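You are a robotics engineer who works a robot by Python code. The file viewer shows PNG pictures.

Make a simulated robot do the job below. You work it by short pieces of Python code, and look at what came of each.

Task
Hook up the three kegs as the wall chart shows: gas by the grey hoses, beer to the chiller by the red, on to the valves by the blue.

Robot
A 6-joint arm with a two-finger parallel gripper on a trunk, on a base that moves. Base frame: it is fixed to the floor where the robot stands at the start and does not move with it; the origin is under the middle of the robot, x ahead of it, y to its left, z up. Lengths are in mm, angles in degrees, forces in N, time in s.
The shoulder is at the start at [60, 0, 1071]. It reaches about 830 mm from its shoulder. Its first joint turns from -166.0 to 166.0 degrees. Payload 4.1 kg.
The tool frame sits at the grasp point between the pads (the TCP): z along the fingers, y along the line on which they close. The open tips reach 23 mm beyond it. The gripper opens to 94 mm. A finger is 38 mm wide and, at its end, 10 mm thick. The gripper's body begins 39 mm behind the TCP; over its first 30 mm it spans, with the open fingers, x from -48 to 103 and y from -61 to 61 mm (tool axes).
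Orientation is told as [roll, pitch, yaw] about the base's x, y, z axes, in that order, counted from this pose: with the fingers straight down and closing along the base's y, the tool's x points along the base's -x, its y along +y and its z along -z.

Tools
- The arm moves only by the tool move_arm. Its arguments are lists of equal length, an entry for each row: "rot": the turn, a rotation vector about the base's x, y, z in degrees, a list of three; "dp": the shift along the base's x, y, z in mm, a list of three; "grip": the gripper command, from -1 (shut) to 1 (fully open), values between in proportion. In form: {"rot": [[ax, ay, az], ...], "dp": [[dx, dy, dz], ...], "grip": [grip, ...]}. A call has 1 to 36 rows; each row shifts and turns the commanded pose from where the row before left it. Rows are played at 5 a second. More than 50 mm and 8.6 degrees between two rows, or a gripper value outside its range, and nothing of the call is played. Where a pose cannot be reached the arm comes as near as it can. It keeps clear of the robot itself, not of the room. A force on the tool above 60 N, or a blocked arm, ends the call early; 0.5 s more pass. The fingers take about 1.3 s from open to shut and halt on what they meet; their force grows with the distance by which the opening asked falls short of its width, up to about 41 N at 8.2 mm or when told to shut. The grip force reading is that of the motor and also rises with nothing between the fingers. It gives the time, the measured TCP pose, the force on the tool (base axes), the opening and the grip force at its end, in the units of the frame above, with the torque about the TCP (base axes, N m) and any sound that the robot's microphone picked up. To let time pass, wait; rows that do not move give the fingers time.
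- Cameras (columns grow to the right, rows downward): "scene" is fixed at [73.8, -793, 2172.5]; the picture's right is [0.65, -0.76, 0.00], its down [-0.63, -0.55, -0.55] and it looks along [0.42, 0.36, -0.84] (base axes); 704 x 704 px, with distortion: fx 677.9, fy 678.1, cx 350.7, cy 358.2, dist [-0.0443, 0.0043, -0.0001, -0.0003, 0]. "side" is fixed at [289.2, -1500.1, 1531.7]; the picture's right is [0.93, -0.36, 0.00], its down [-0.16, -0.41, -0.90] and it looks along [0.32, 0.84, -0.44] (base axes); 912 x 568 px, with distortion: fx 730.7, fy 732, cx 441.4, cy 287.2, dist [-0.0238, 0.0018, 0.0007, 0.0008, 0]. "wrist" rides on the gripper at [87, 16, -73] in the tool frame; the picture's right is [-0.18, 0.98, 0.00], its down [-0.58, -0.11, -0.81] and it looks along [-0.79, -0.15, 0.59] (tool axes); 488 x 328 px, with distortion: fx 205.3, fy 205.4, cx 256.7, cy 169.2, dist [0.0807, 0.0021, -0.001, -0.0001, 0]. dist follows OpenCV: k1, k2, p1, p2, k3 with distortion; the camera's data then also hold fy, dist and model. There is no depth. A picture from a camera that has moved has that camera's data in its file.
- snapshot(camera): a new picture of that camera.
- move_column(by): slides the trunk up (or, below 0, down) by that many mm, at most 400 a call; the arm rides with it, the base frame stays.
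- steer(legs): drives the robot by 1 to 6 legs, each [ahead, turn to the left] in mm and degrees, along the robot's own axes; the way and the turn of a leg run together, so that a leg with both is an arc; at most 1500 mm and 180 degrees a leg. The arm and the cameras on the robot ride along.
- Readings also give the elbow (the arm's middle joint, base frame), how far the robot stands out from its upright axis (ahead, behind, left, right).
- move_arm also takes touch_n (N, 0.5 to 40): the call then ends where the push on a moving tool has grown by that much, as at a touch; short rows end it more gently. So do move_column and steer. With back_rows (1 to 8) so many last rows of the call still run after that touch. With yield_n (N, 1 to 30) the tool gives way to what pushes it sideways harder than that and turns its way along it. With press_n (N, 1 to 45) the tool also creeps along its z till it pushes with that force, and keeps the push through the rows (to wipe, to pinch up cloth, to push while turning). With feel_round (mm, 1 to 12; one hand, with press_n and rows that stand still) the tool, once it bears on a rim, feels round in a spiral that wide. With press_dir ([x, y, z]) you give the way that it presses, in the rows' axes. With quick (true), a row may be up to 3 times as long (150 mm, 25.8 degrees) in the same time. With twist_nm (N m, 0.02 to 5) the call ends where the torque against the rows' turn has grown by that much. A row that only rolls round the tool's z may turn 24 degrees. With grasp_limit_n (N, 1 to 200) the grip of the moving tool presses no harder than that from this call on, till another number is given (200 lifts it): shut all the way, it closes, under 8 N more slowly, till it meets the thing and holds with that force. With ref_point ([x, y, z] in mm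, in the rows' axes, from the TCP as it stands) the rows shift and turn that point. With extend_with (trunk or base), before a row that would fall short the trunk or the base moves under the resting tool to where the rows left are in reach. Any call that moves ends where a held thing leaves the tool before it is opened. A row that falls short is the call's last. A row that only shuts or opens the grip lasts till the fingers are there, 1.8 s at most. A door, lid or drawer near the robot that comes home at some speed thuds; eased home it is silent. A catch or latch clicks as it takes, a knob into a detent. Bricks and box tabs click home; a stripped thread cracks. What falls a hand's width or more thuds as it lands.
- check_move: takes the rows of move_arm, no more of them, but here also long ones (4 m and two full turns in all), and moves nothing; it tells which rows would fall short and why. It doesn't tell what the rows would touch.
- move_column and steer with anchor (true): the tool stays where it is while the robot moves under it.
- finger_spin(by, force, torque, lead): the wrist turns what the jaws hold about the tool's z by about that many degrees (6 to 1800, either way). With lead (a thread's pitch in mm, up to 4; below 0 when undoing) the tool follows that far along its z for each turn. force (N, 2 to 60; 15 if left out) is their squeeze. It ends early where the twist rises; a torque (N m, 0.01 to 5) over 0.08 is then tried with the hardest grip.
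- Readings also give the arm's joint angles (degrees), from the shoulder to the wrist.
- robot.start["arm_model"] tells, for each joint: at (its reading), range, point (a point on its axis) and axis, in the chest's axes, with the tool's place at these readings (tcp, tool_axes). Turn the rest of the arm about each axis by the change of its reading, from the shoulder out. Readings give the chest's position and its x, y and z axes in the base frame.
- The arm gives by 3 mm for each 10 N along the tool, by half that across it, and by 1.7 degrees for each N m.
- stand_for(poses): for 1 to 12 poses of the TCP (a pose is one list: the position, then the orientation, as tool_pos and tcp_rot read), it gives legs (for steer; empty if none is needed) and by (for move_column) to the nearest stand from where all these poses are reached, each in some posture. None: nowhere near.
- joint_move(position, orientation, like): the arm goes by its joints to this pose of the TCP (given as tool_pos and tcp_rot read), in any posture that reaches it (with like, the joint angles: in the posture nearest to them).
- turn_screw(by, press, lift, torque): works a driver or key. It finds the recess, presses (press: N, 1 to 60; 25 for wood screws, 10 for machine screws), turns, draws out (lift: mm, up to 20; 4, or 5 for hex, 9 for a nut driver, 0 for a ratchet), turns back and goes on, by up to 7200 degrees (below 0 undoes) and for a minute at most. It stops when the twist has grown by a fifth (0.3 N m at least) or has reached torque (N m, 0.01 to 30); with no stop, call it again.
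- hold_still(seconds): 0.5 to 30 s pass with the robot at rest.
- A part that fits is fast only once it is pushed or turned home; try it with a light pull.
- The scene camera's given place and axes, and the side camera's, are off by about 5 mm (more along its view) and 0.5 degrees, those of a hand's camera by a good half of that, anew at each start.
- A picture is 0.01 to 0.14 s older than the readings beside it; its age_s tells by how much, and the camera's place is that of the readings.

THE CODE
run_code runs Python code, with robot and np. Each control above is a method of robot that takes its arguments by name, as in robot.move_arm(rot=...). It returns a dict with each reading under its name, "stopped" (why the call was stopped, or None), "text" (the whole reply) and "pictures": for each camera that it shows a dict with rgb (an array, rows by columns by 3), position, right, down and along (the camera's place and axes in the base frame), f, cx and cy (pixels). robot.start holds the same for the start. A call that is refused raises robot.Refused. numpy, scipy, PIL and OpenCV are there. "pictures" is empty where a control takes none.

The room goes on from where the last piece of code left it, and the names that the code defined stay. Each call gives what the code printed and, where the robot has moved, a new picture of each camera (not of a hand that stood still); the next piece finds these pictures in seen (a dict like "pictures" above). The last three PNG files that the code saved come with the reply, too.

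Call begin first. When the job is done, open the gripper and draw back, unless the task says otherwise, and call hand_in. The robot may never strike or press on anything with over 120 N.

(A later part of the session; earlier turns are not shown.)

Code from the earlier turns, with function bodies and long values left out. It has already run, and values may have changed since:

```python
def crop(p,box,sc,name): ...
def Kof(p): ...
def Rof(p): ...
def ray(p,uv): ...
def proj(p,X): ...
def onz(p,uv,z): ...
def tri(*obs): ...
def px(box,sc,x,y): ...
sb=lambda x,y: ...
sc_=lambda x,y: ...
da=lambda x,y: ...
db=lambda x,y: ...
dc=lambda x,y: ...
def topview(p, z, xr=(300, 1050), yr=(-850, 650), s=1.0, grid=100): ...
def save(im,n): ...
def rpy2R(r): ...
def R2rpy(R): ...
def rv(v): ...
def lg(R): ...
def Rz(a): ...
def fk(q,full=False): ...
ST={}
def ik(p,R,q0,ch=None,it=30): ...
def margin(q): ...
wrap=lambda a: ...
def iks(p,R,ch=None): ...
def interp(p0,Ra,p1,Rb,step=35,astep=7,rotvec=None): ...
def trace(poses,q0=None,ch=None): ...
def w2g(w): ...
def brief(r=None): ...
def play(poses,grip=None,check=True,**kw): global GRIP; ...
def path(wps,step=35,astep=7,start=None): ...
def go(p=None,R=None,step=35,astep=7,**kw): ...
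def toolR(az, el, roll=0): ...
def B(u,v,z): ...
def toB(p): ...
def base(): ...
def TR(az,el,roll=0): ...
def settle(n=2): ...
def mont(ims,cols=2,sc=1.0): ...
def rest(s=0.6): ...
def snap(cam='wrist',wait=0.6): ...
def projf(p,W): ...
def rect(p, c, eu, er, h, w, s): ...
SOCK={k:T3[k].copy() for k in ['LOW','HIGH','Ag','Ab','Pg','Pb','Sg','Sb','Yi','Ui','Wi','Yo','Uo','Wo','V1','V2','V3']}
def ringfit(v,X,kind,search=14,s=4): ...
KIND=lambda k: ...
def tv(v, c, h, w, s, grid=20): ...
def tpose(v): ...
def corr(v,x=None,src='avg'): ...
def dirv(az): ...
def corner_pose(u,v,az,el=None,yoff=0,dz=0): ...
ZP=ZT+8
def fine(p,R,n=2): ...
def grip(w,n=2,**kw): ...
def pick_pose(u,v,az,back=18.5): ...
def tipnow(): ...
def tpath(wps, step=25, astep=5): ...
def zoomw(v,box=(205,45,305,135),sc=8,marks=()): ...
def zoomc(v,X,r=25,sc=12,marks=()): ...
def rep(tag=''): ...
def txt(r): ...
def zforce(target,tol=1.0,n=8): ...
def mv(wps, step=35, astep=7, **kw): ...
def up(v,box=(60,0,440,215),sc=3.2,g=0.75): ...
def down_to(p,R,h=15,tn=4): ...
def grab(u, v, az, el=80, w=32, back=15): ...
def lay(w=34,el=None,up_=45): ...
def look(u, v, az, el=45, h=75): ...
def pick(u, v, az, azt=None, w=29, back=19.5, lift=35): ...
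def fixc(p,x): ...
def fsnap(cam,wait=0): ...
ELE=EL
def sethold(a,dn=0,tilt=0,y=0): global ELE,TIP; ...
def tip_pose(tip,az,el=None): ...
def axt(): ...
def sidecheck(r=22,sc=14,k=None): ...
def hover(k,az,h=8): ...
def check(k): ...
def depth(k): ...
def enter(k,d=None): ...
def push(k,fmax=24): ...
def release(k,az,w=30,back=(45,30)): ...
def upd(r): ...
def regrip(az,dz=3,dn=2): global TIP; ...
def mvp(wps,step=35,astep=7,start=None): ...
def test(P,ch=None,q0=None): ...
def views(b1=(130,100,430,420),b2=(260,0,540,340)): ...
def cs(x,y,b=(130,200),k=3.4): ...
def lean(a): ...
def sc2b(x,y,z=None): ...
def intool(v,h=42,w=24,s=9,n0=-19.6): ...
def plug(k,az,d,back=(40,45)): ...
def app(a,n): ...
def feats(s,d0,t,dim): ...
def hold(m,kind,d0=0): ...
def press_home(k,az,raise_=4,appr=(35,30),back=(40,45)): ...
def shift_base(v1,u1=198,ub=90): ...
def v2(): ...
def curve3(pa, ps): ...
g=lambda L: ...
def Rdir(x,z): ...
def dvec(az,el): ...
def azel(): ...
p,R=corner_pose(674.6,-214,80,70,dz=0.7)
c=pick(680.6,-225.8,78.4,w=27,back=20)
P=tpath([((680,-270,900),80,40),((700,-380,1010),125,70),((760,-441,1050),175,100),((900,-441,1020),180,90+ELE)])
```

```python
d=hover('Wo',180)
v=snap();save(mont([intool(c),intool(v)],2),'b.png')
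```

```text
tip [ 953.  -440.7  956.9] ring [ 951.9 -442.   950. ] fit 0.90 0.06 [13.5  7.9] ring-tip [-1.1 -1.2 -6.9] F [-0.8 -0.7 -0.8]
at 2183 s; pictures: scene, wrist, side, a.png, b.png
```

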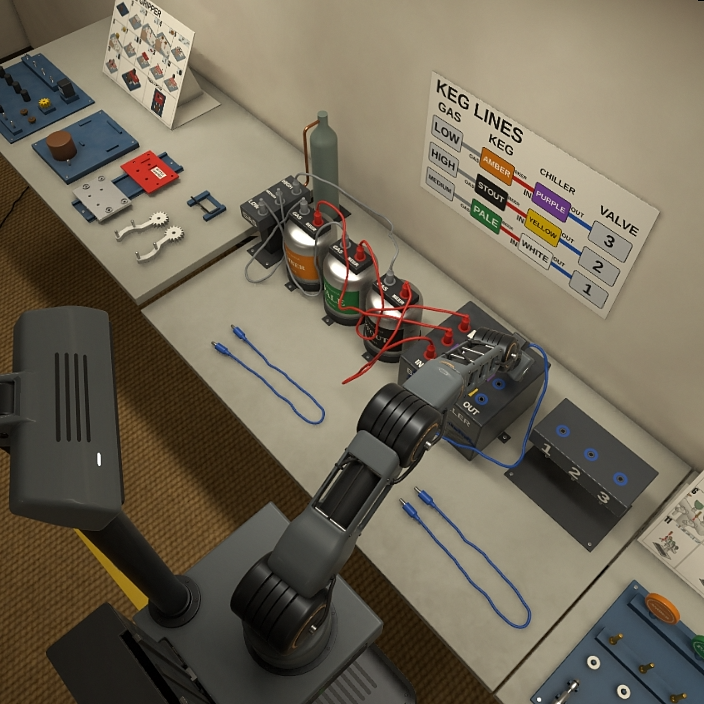

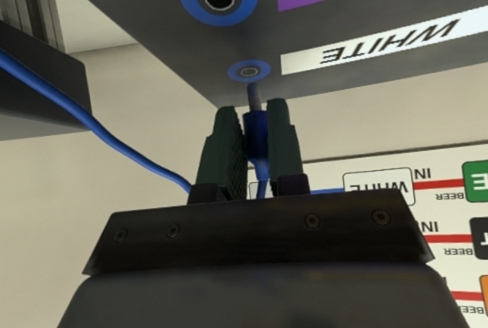

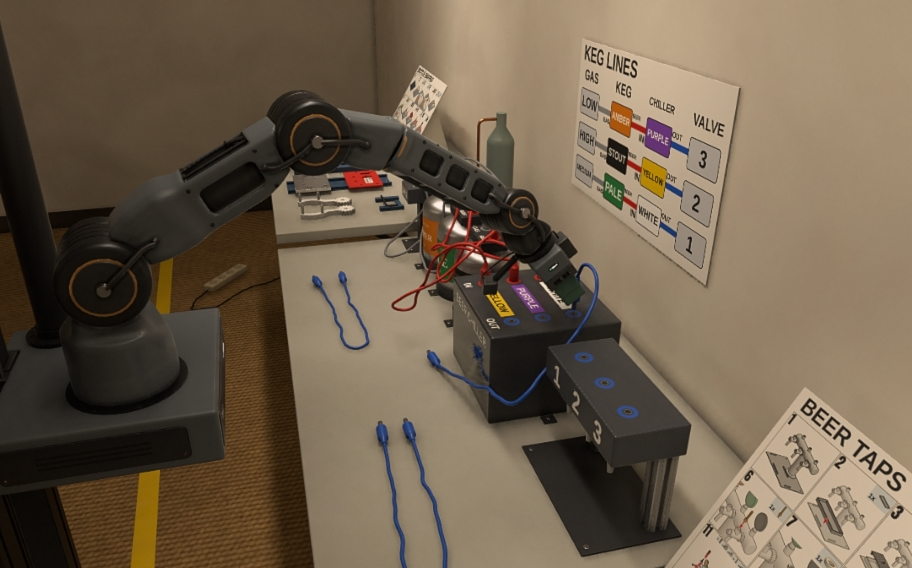

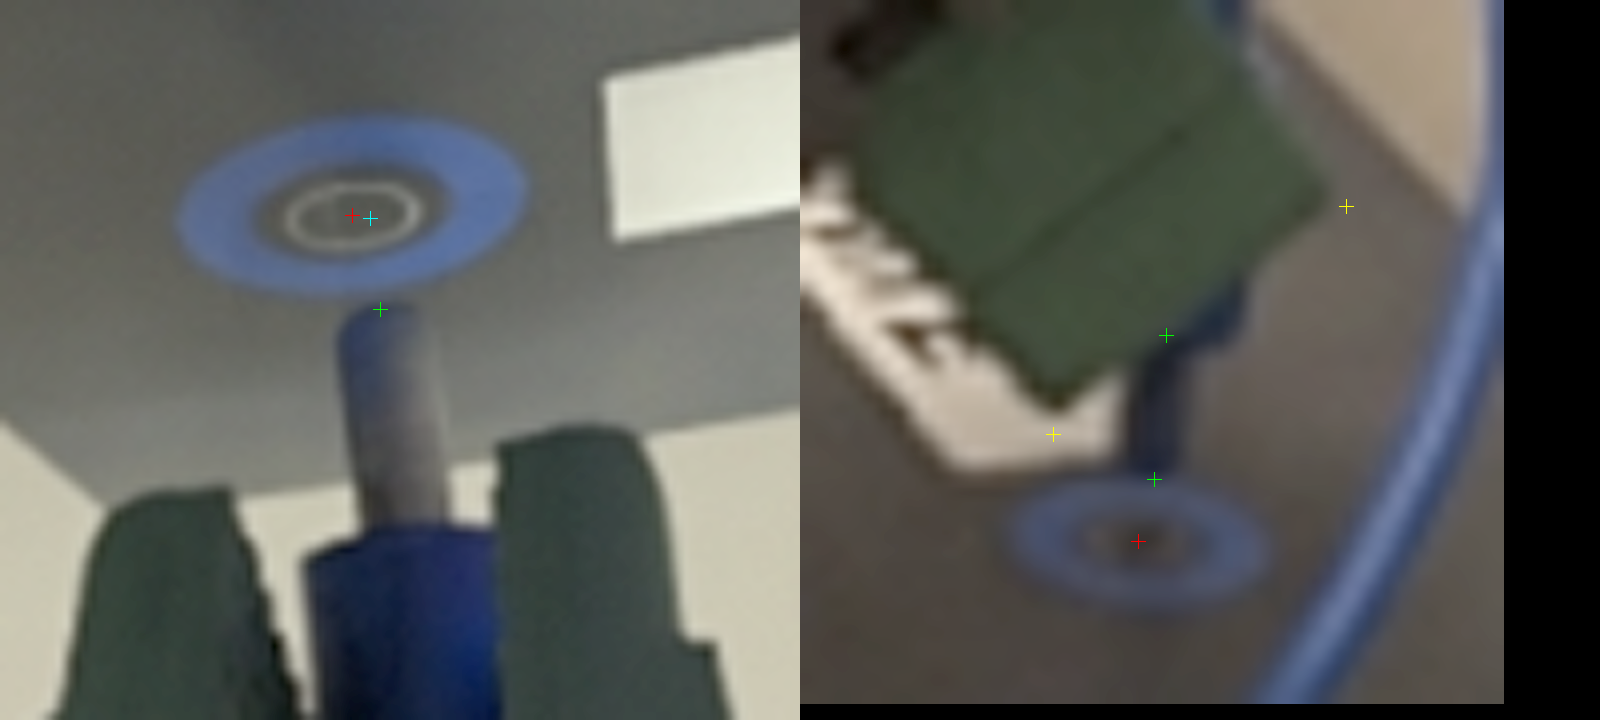

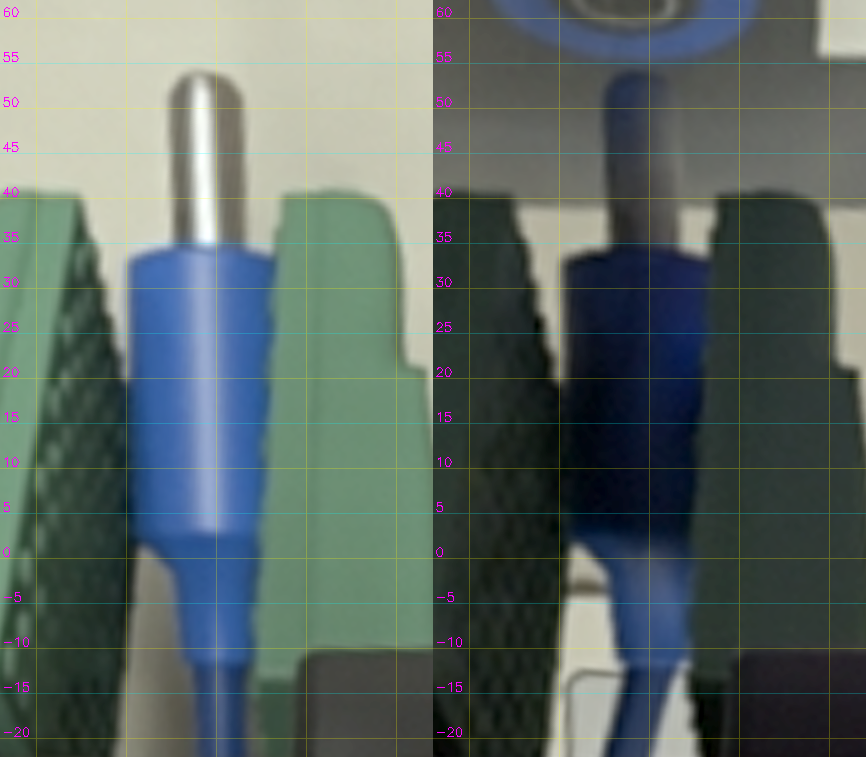

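```python
h=plug('Wo',180,B(-1.2,-1.5,0));print(h)
```

```text
entered 4.7 tip [ 953.3 -442.   945.3] F [ 4.2 -0.4  1.1] T [0.0, -0.17, 0.0] w 16.7  {}
  d 6.1 F [ 3.3 -0.7  3.5]   d 8.2 F [2.7 0.5 3.5]   d 9.5 F [ 2.2 -1.6  3. ]   d 10.1 F [1.  0.4 5.3]   d 12.1 F [ 0.6 -1.2  6.6]   d 12.2 F [-1.7 -0.5 10.6]   d 12.6 F [-1.6 -1.5 11. ]   d 13.5 F [-1.5 -0.8 12.9]   d 16.1 F [-0.9 -0.  10.3]   d 16.2 F [-0.9 -0.2 13.4]   d 16.2 F [-1.1 -1.2 15.2]   d 16.2 F [-1.7 -0.5 16.1]   d 16.2 F [ 0.9 -2.2 20.3]   d 16.2 F [-1.3 -1.4 21.9]   d 16.2 F [ 0.9 -2.6 23.1] 
pushed 16.2 heard False tip [ 953.  -442.1  933.8] F [ 0.9 -2.6 23.1] T [-0.03, 0.11, 0.0] w 16.7  {}
regripped tip [ 952.7 -442.7  933.8] F [0.5 0.5 0.7] T [0.01, -0.01, 0.0] w 16.5  {}
  d 16.2 F [-0.9  0.1  4.2]   d 15.8 F [-1.2 -1.4  6.3]   d 15.8 F [-2.3 -1.   9.5] [heard snap ]   d 17.8 F [-1.1 -0.1 10. ] snap
pushed 18.4 heard True tip [ 952.1 -441.8  931.6] F [-2.  -1.5 16.6] T [-0.02, -0.18, -0.04] w 16.5  {}
pull 18.2 tip [ 952.4 -443.3  931.8] F [-1.4  1.1 -4.7] T [0.09, 0.15, -0.02] w 16.5  {}
clear tip [ 911.9 -441.3  976.7] F [ 0.5 -0.2  0.2] T [0.01, 0.01, 0.02] w 30.4  {}
True
at 2217 s; pictures: scene, wrist, side, b.png
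```

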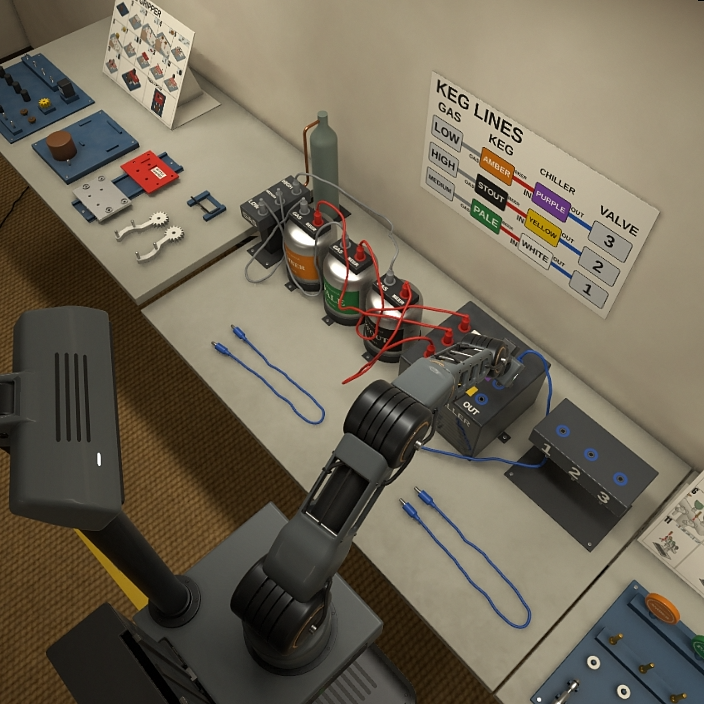

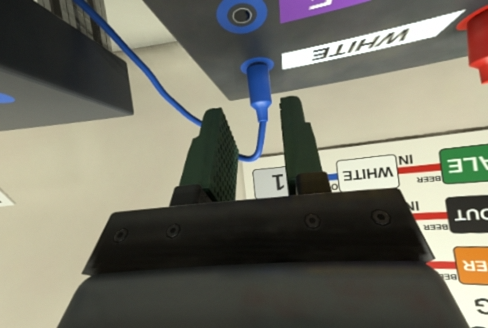

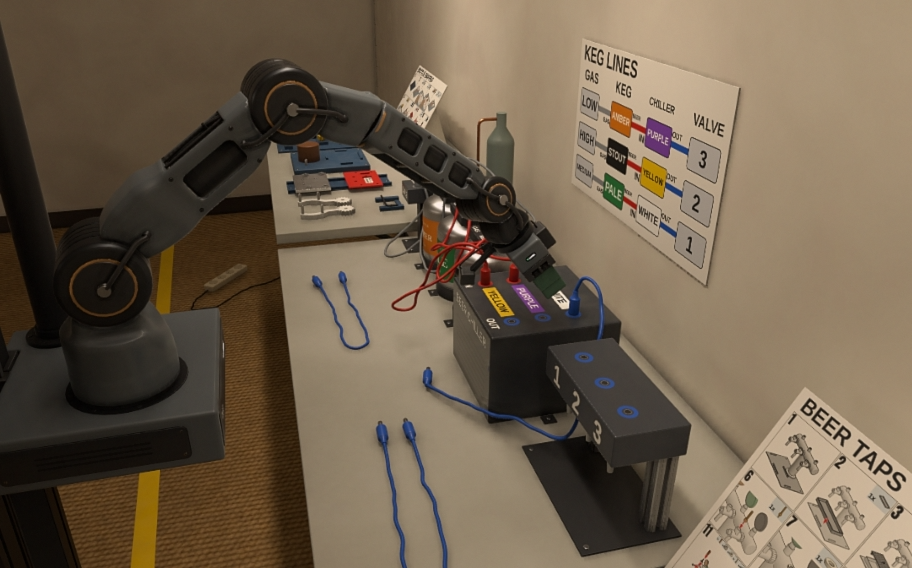

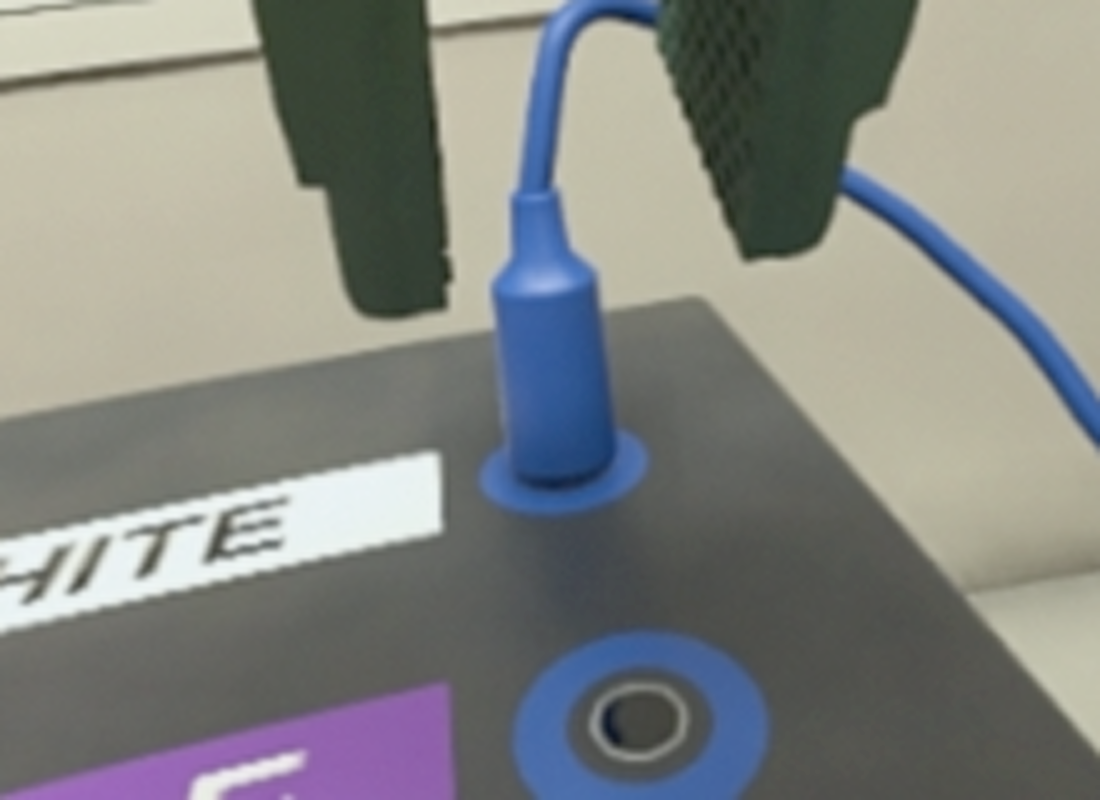

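```python
SOCK['Wo']=B(952.4,-442.2,950)
press_home('Wo',180)
```

```text
held tip [ 953.5 -441.6  932.7] F [-0.5 -0.2  0.3] T [-0.02, 0.0, 0.03] w 16.5  {}
  d 17.3 F 2.8  d 17.3 F 6.9  d 17.3 F 9.7  d 18.9 F 10.0  d 20.7 F 10.4  d 20.8 F 12.1  d 20.7 F 14.3  d 20.8 F 15.7  d 20.8 F 17.3  d 20.8 F 20.4
moved -2.3
at 2237 s; pictures: scene, wrist, side, a.png, b.png
```

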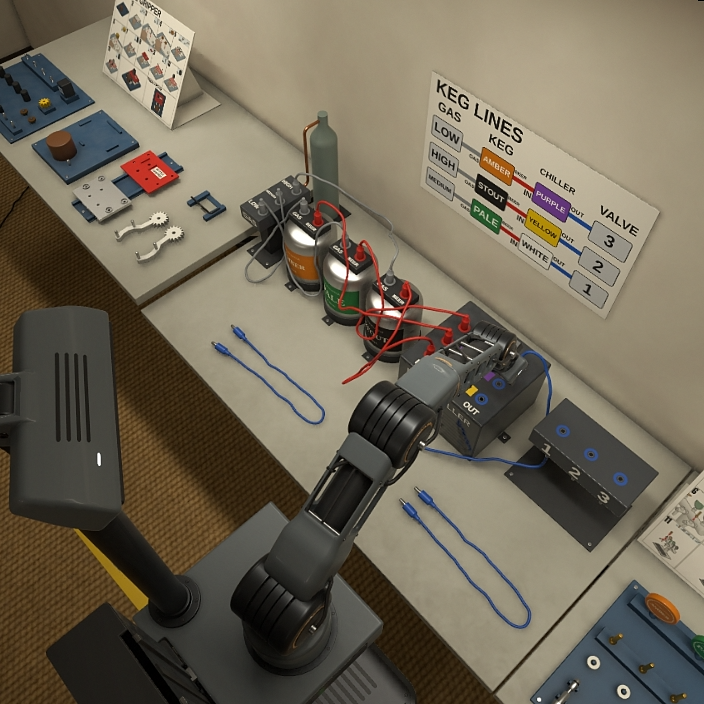

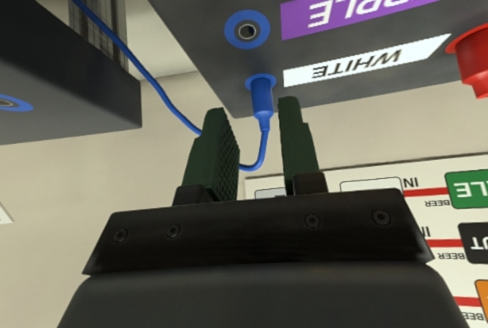

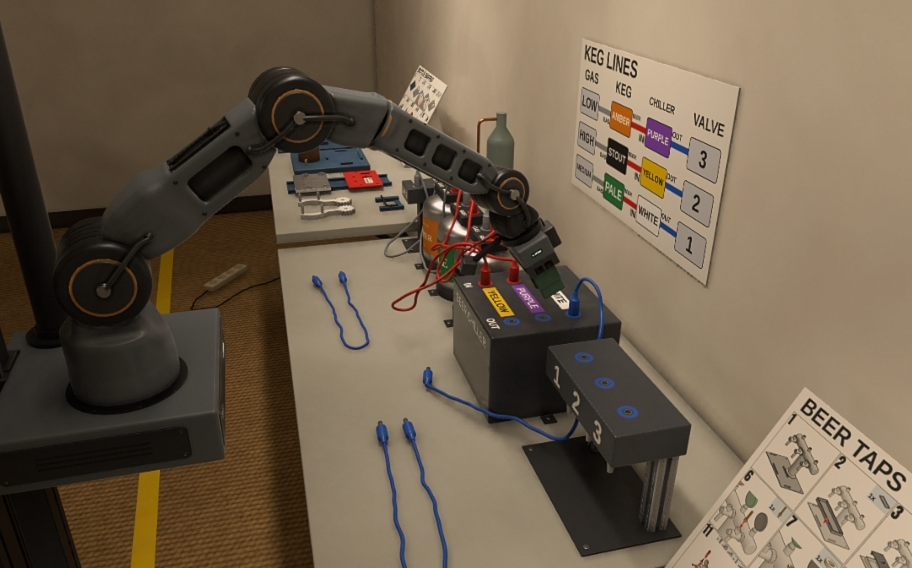

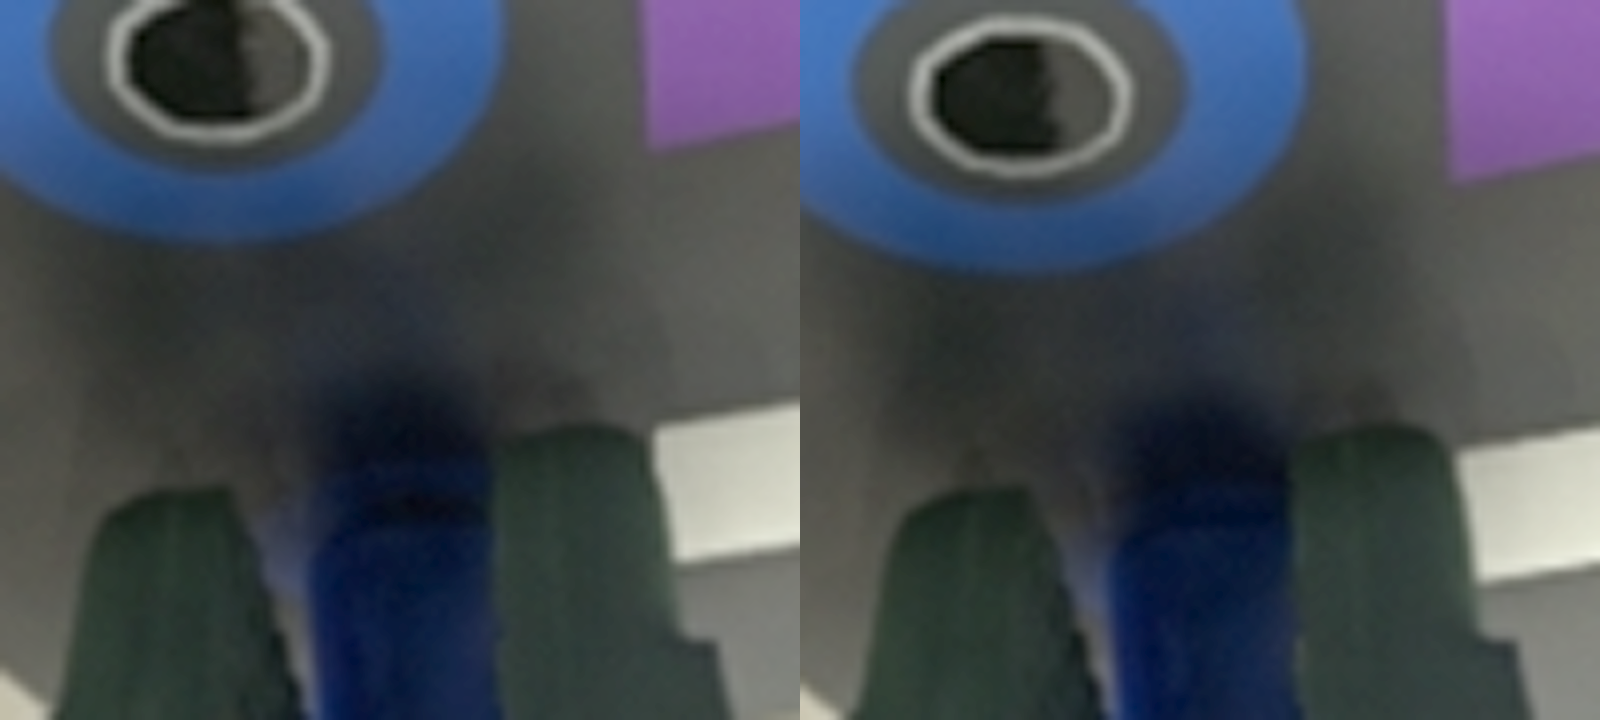

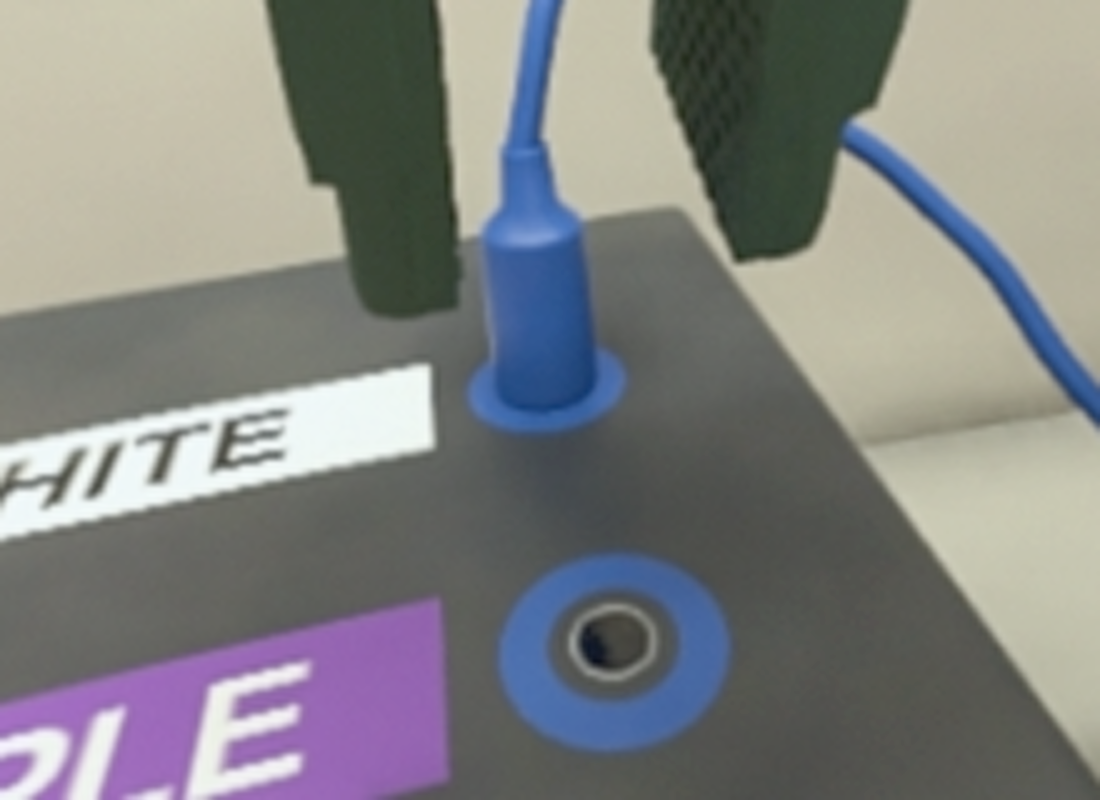

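```python
p=toB(ST['p'])
mv([(p+[-40,0,40],180,118),(np.array([850,-620,1060]),180,105)],grip=1,touch_n=6)
res={}
for vv,ks in((-620,['V1','V2']),(-700,['V2','V3'])):
    mv([(np.array([880,vv,1050]),180,105)],touch_n=6);w=corr(snap())
    for k in ks:
        Xn,sc,rs,rad=ringfit(w,SOCK[k],KIND(k),6);print(k,toB(Xn),sc,rs,rad)
save(up(w,(60,0,460,200),3),'a.png')
mv([(np.array([700,-650,1080]),180,95)],touch_n=6);v2()
```

```text
V1 [ 896.2 -605.7  969.7] 0.9045374 0.029656038294910925 [13.4  7.8]
V2 [ 895.4 -675.1  970.2] 0.91622245 0.044185591554920745 [13.4  7.7]
V2 [ 896.3 -675.1  970.2] 0.90897655 0.022752002286365425 [13.4  7.7]
V3 [ 895.9 -744.6  970.4] 0.92294514 0.037969084241868956 [13.4  7.7]
at 2261 s; pictures: scene, wrist, side, a.png, b.png, c.png
```

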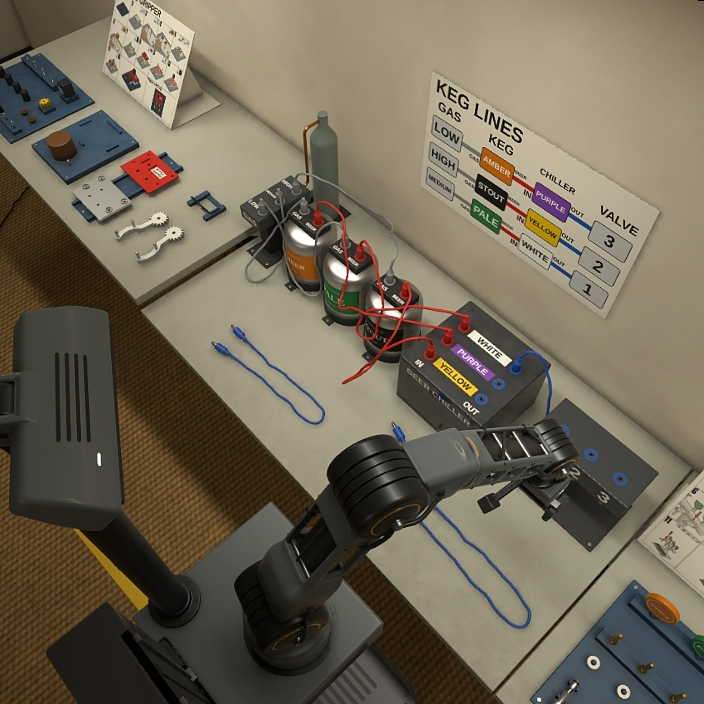

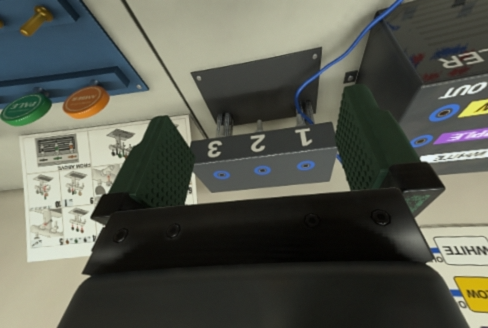

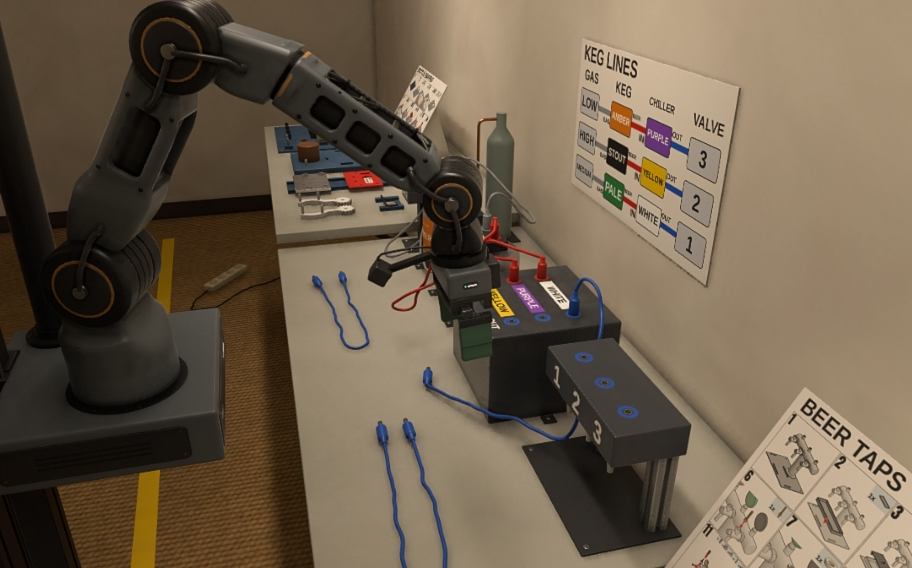

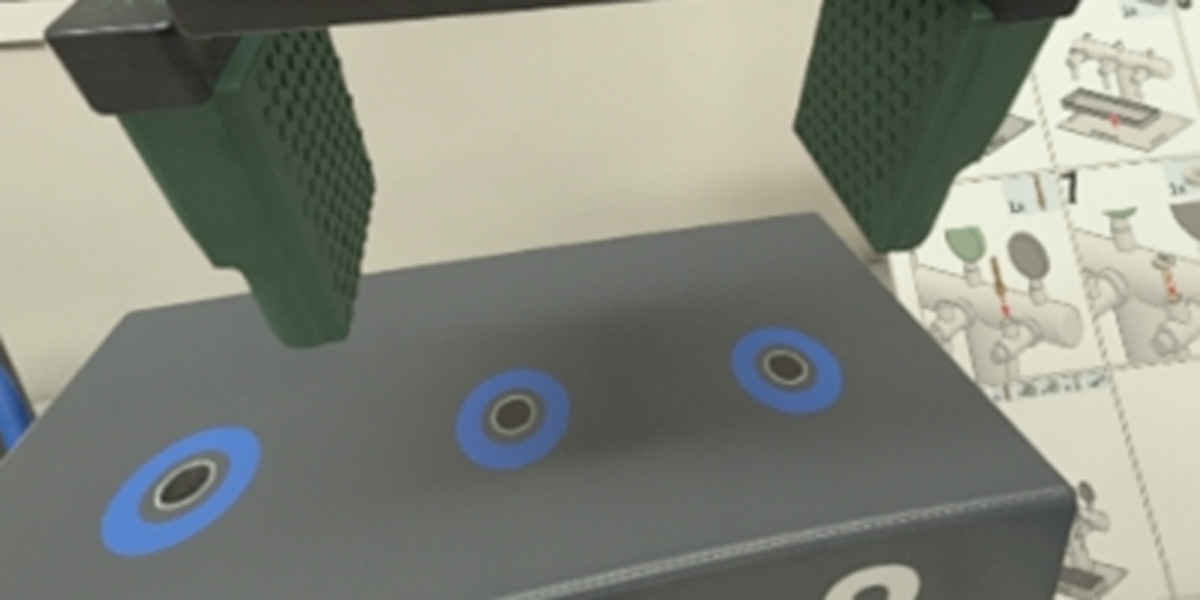

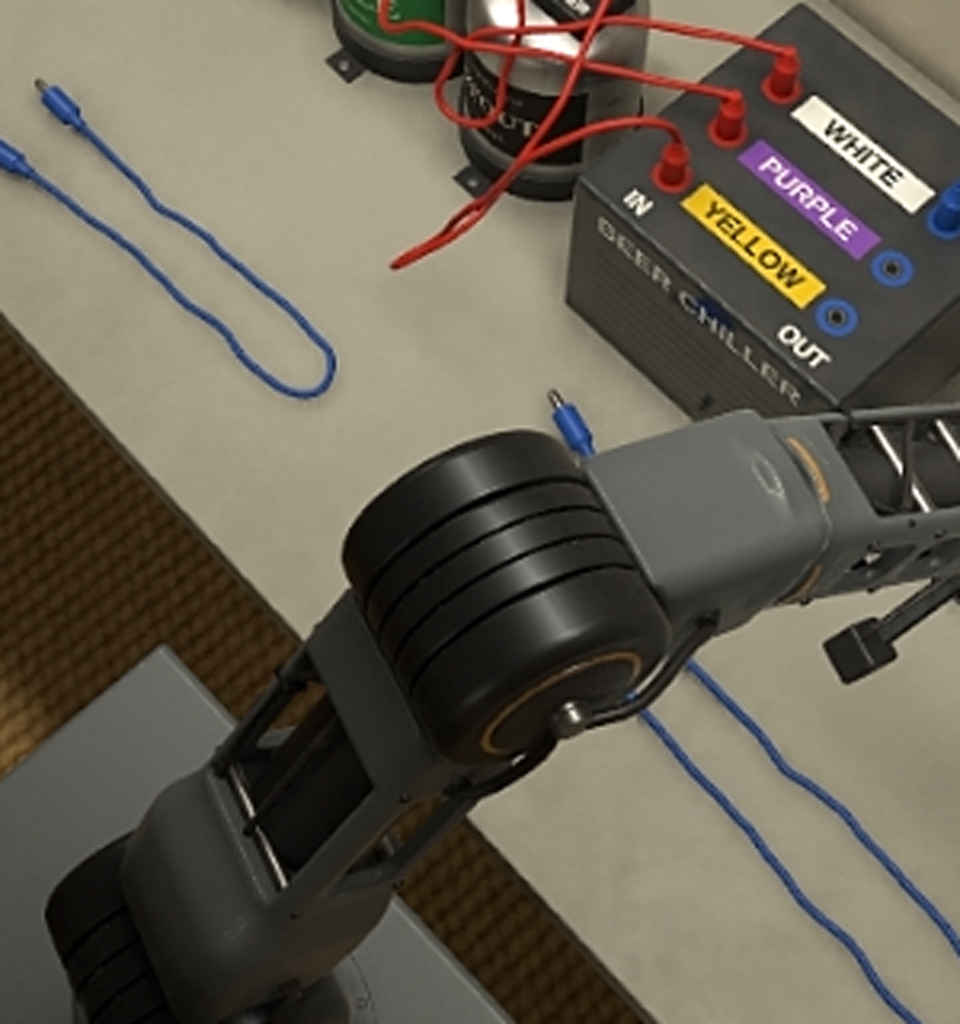

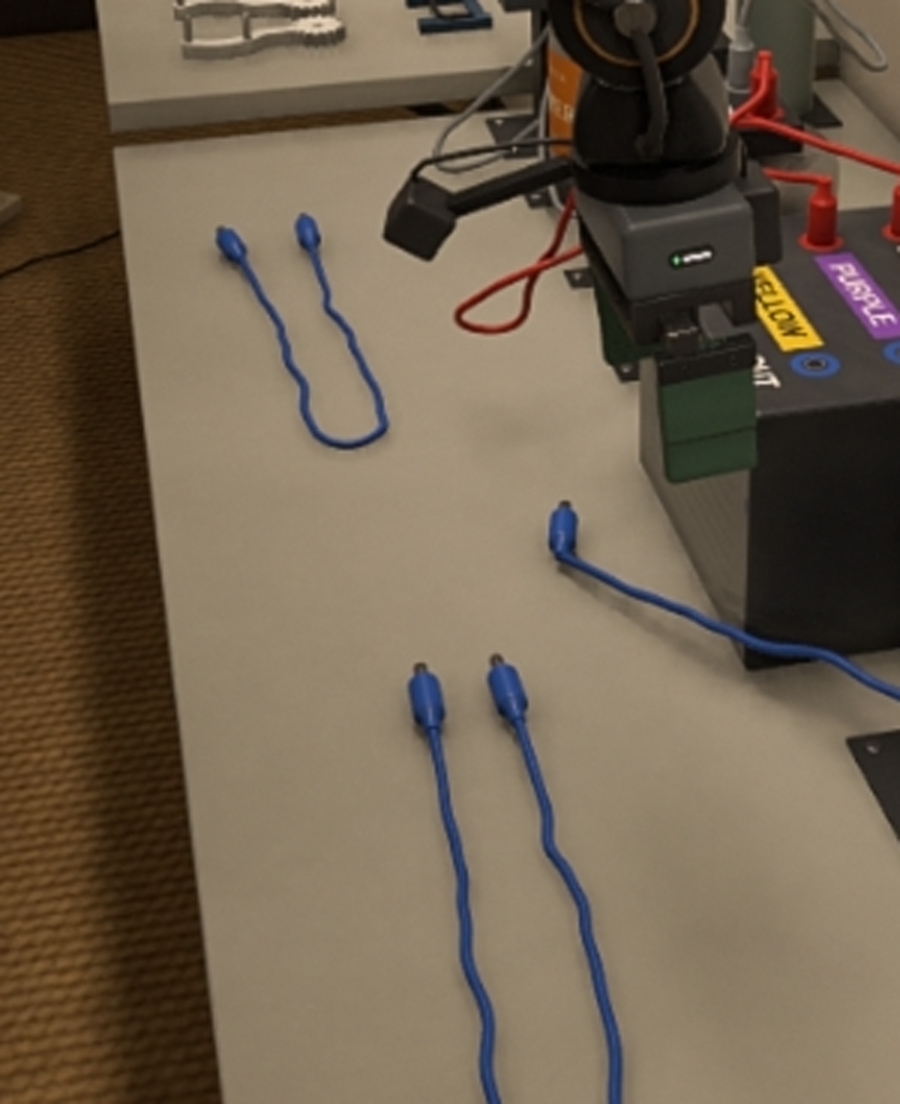

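```python
SOCK['V1']=B(896,-605.5,970);SOCK['V2']=B(896,-675.1,970);SOCK['V3']=B(896,-744.8,970)
print(sc2b(398,430),sc2b(394,423),sc2b(404,441))
mv([(np.array([660,-500,1040]),130,85),(np.array([690,-400,920]),85,60)],grip=w2g(40),touch_n=6)
w=corr(snap());save(tv(w,(720,-350,ZP),60,70,7,10),'a.png');brief()
```

```text
[ 728.9 -322.   787.3] [ 734.8 -302.8  787.3] [ 719.4 -351.2  787.3]
t 2275.3 p [ 636.6 -483.   920.3] rpy [-0.5, 30.0, -102.2] F [ 1.1 -0.3 -0.7] w 40.1 0.0 q [ -4.5  42.9 108.7  55.4  36.8  52.4] stop: None
at 2275 s; pictures: scene, wrist, side, a.png
```

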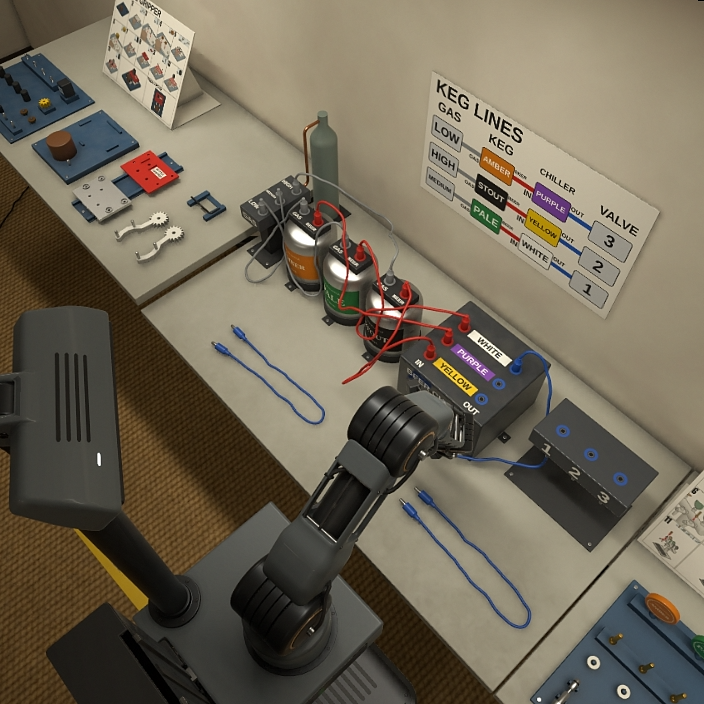

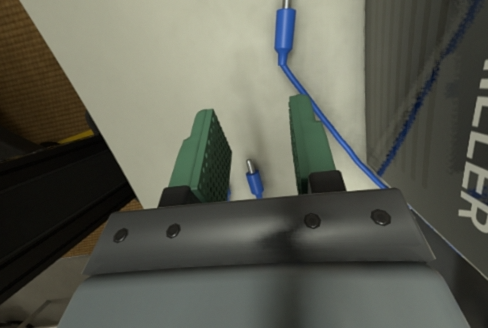

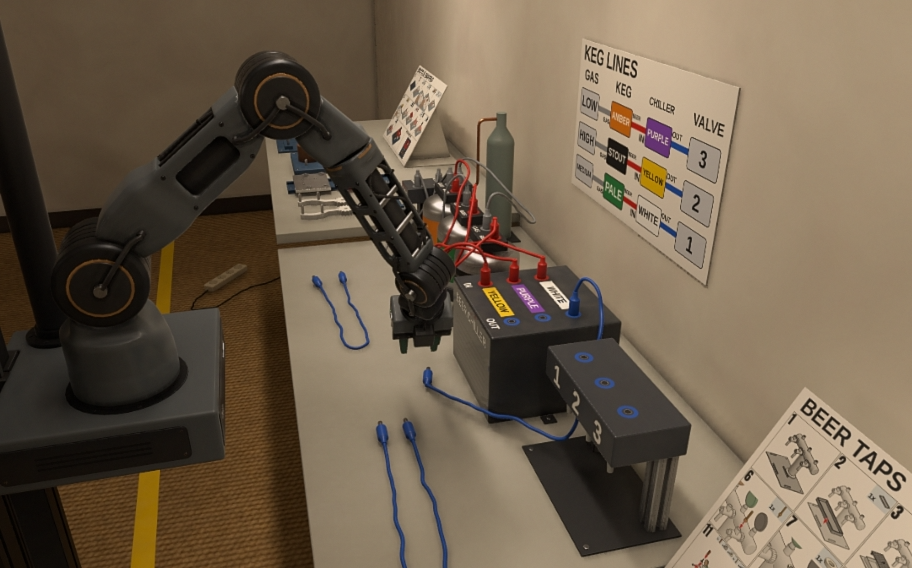

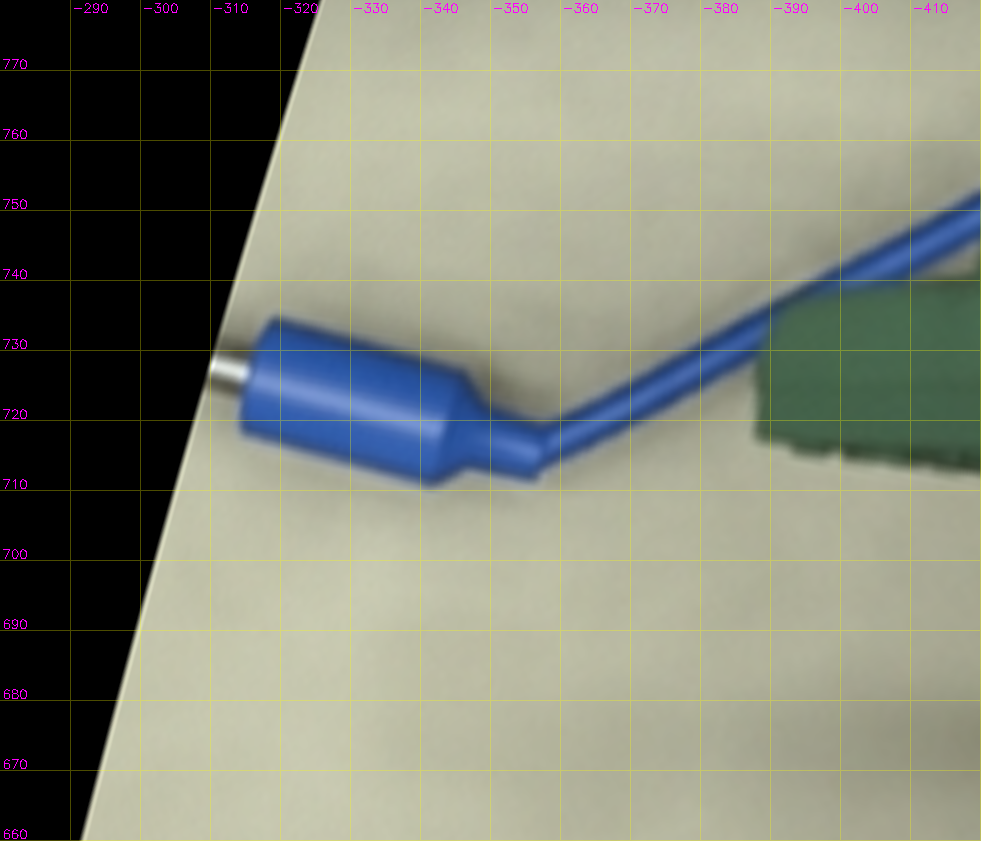

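```python
w=look(722,-333,74,h=55);brief()
```

```text
t 2277.0 p [ 668.6 -436.7  864.3] rpy [0.2, 45.2, -112.9] F [-0.1  0.4 -0.3] w 93.8 0.0 q [ -7.   56.1 103.6  92.3  40.4  29. ] stop: None
at 2277 s; pictures: scene, wrist, side, a.png
```

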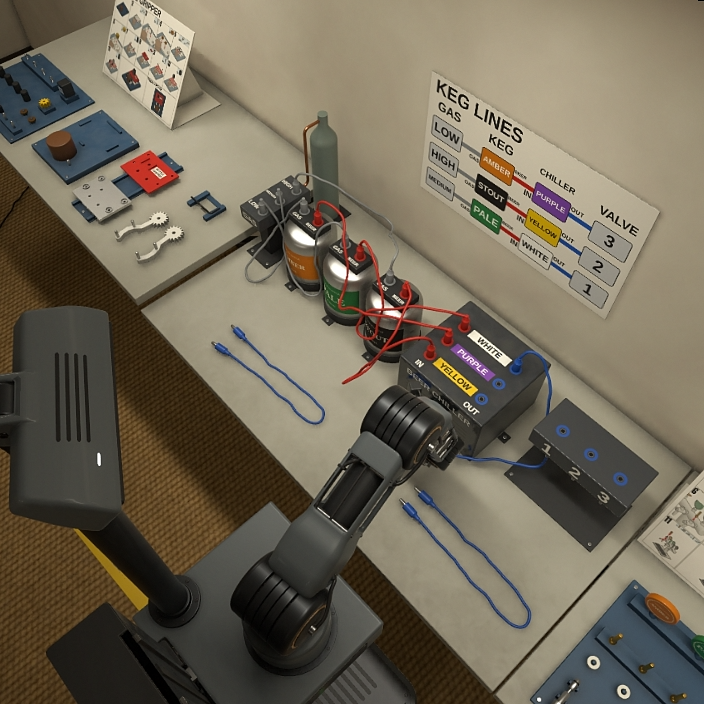

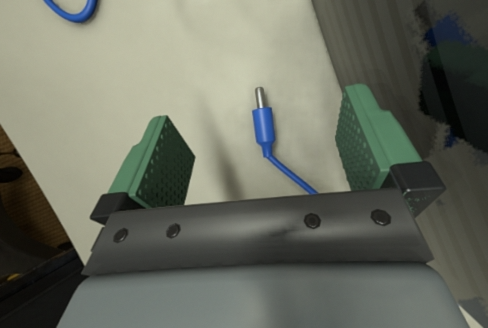

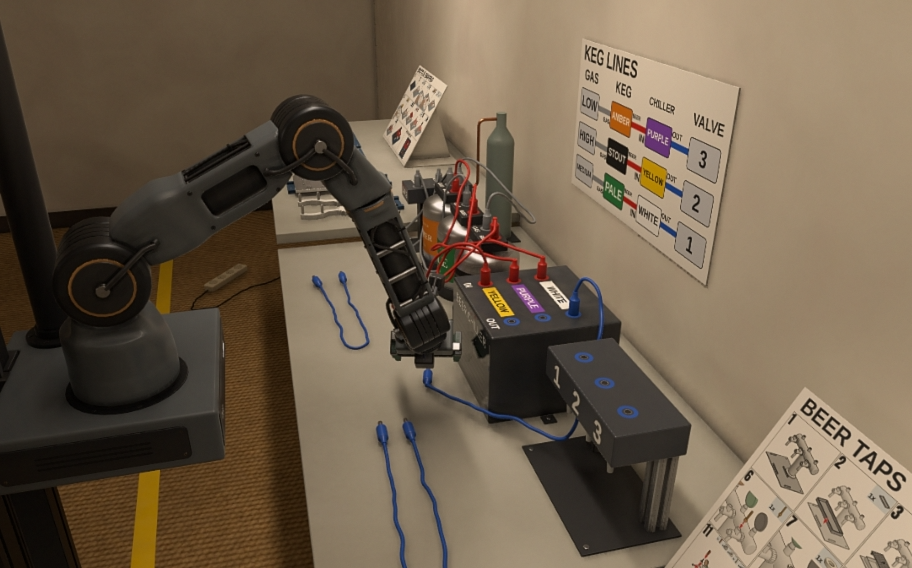

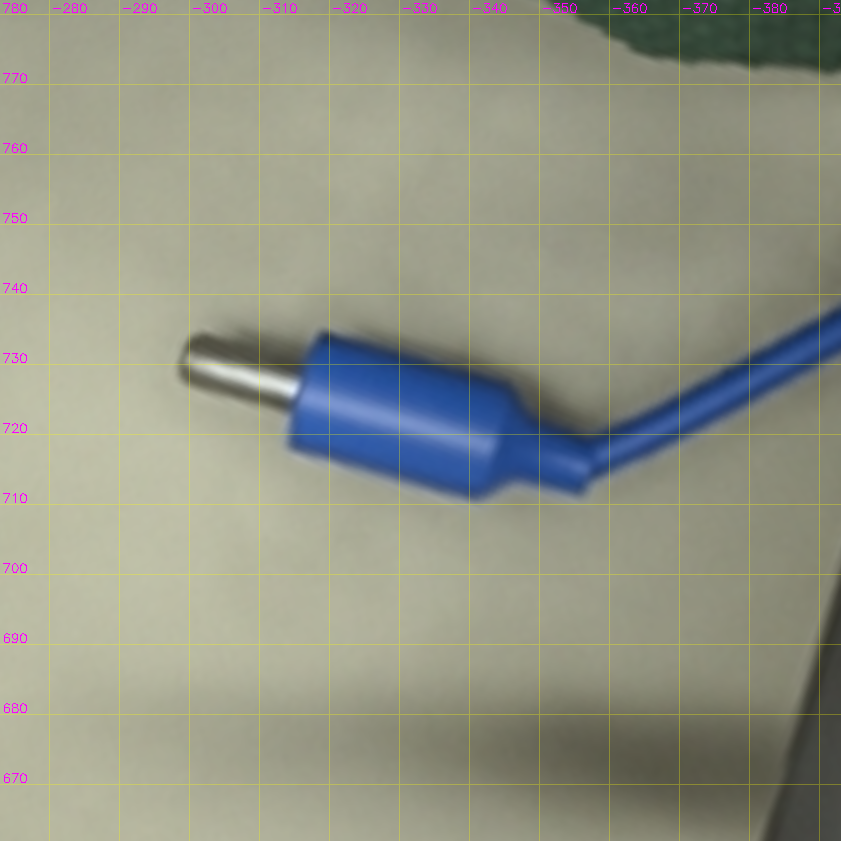

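```python
c=pick(726.3,-316.3,74.7,w=28,back=20)
```

```text
STOP stopped in row 9: the force on the tool changed by as much as was asked; the commanded pose now lies on the row's line, as far along as the tool got
touch at dz -0.5
z 807.3 F [0.6 0.7 0.6]
t 2285.6 p [ 668.9 -432.7  807.3] rpy [-0.2, 62.2, -112.5] F [-0.1  0.3  0.5] w 16.4 40.7 q [ -3.4  72.2  94.5 102.4  58.6  14.7] stop: None
t 2287.3 p [ 669.7 -433.6  842.1] rpy [-0.1, 62.2, -112.6] F [0.5 0.  0.2] w 16.4 40.4 q [ -3.4  66.3  99.  101.5  58.3  16.5] stop: None
at 2287 s; pictures: scene, wrist, side, a.png
```

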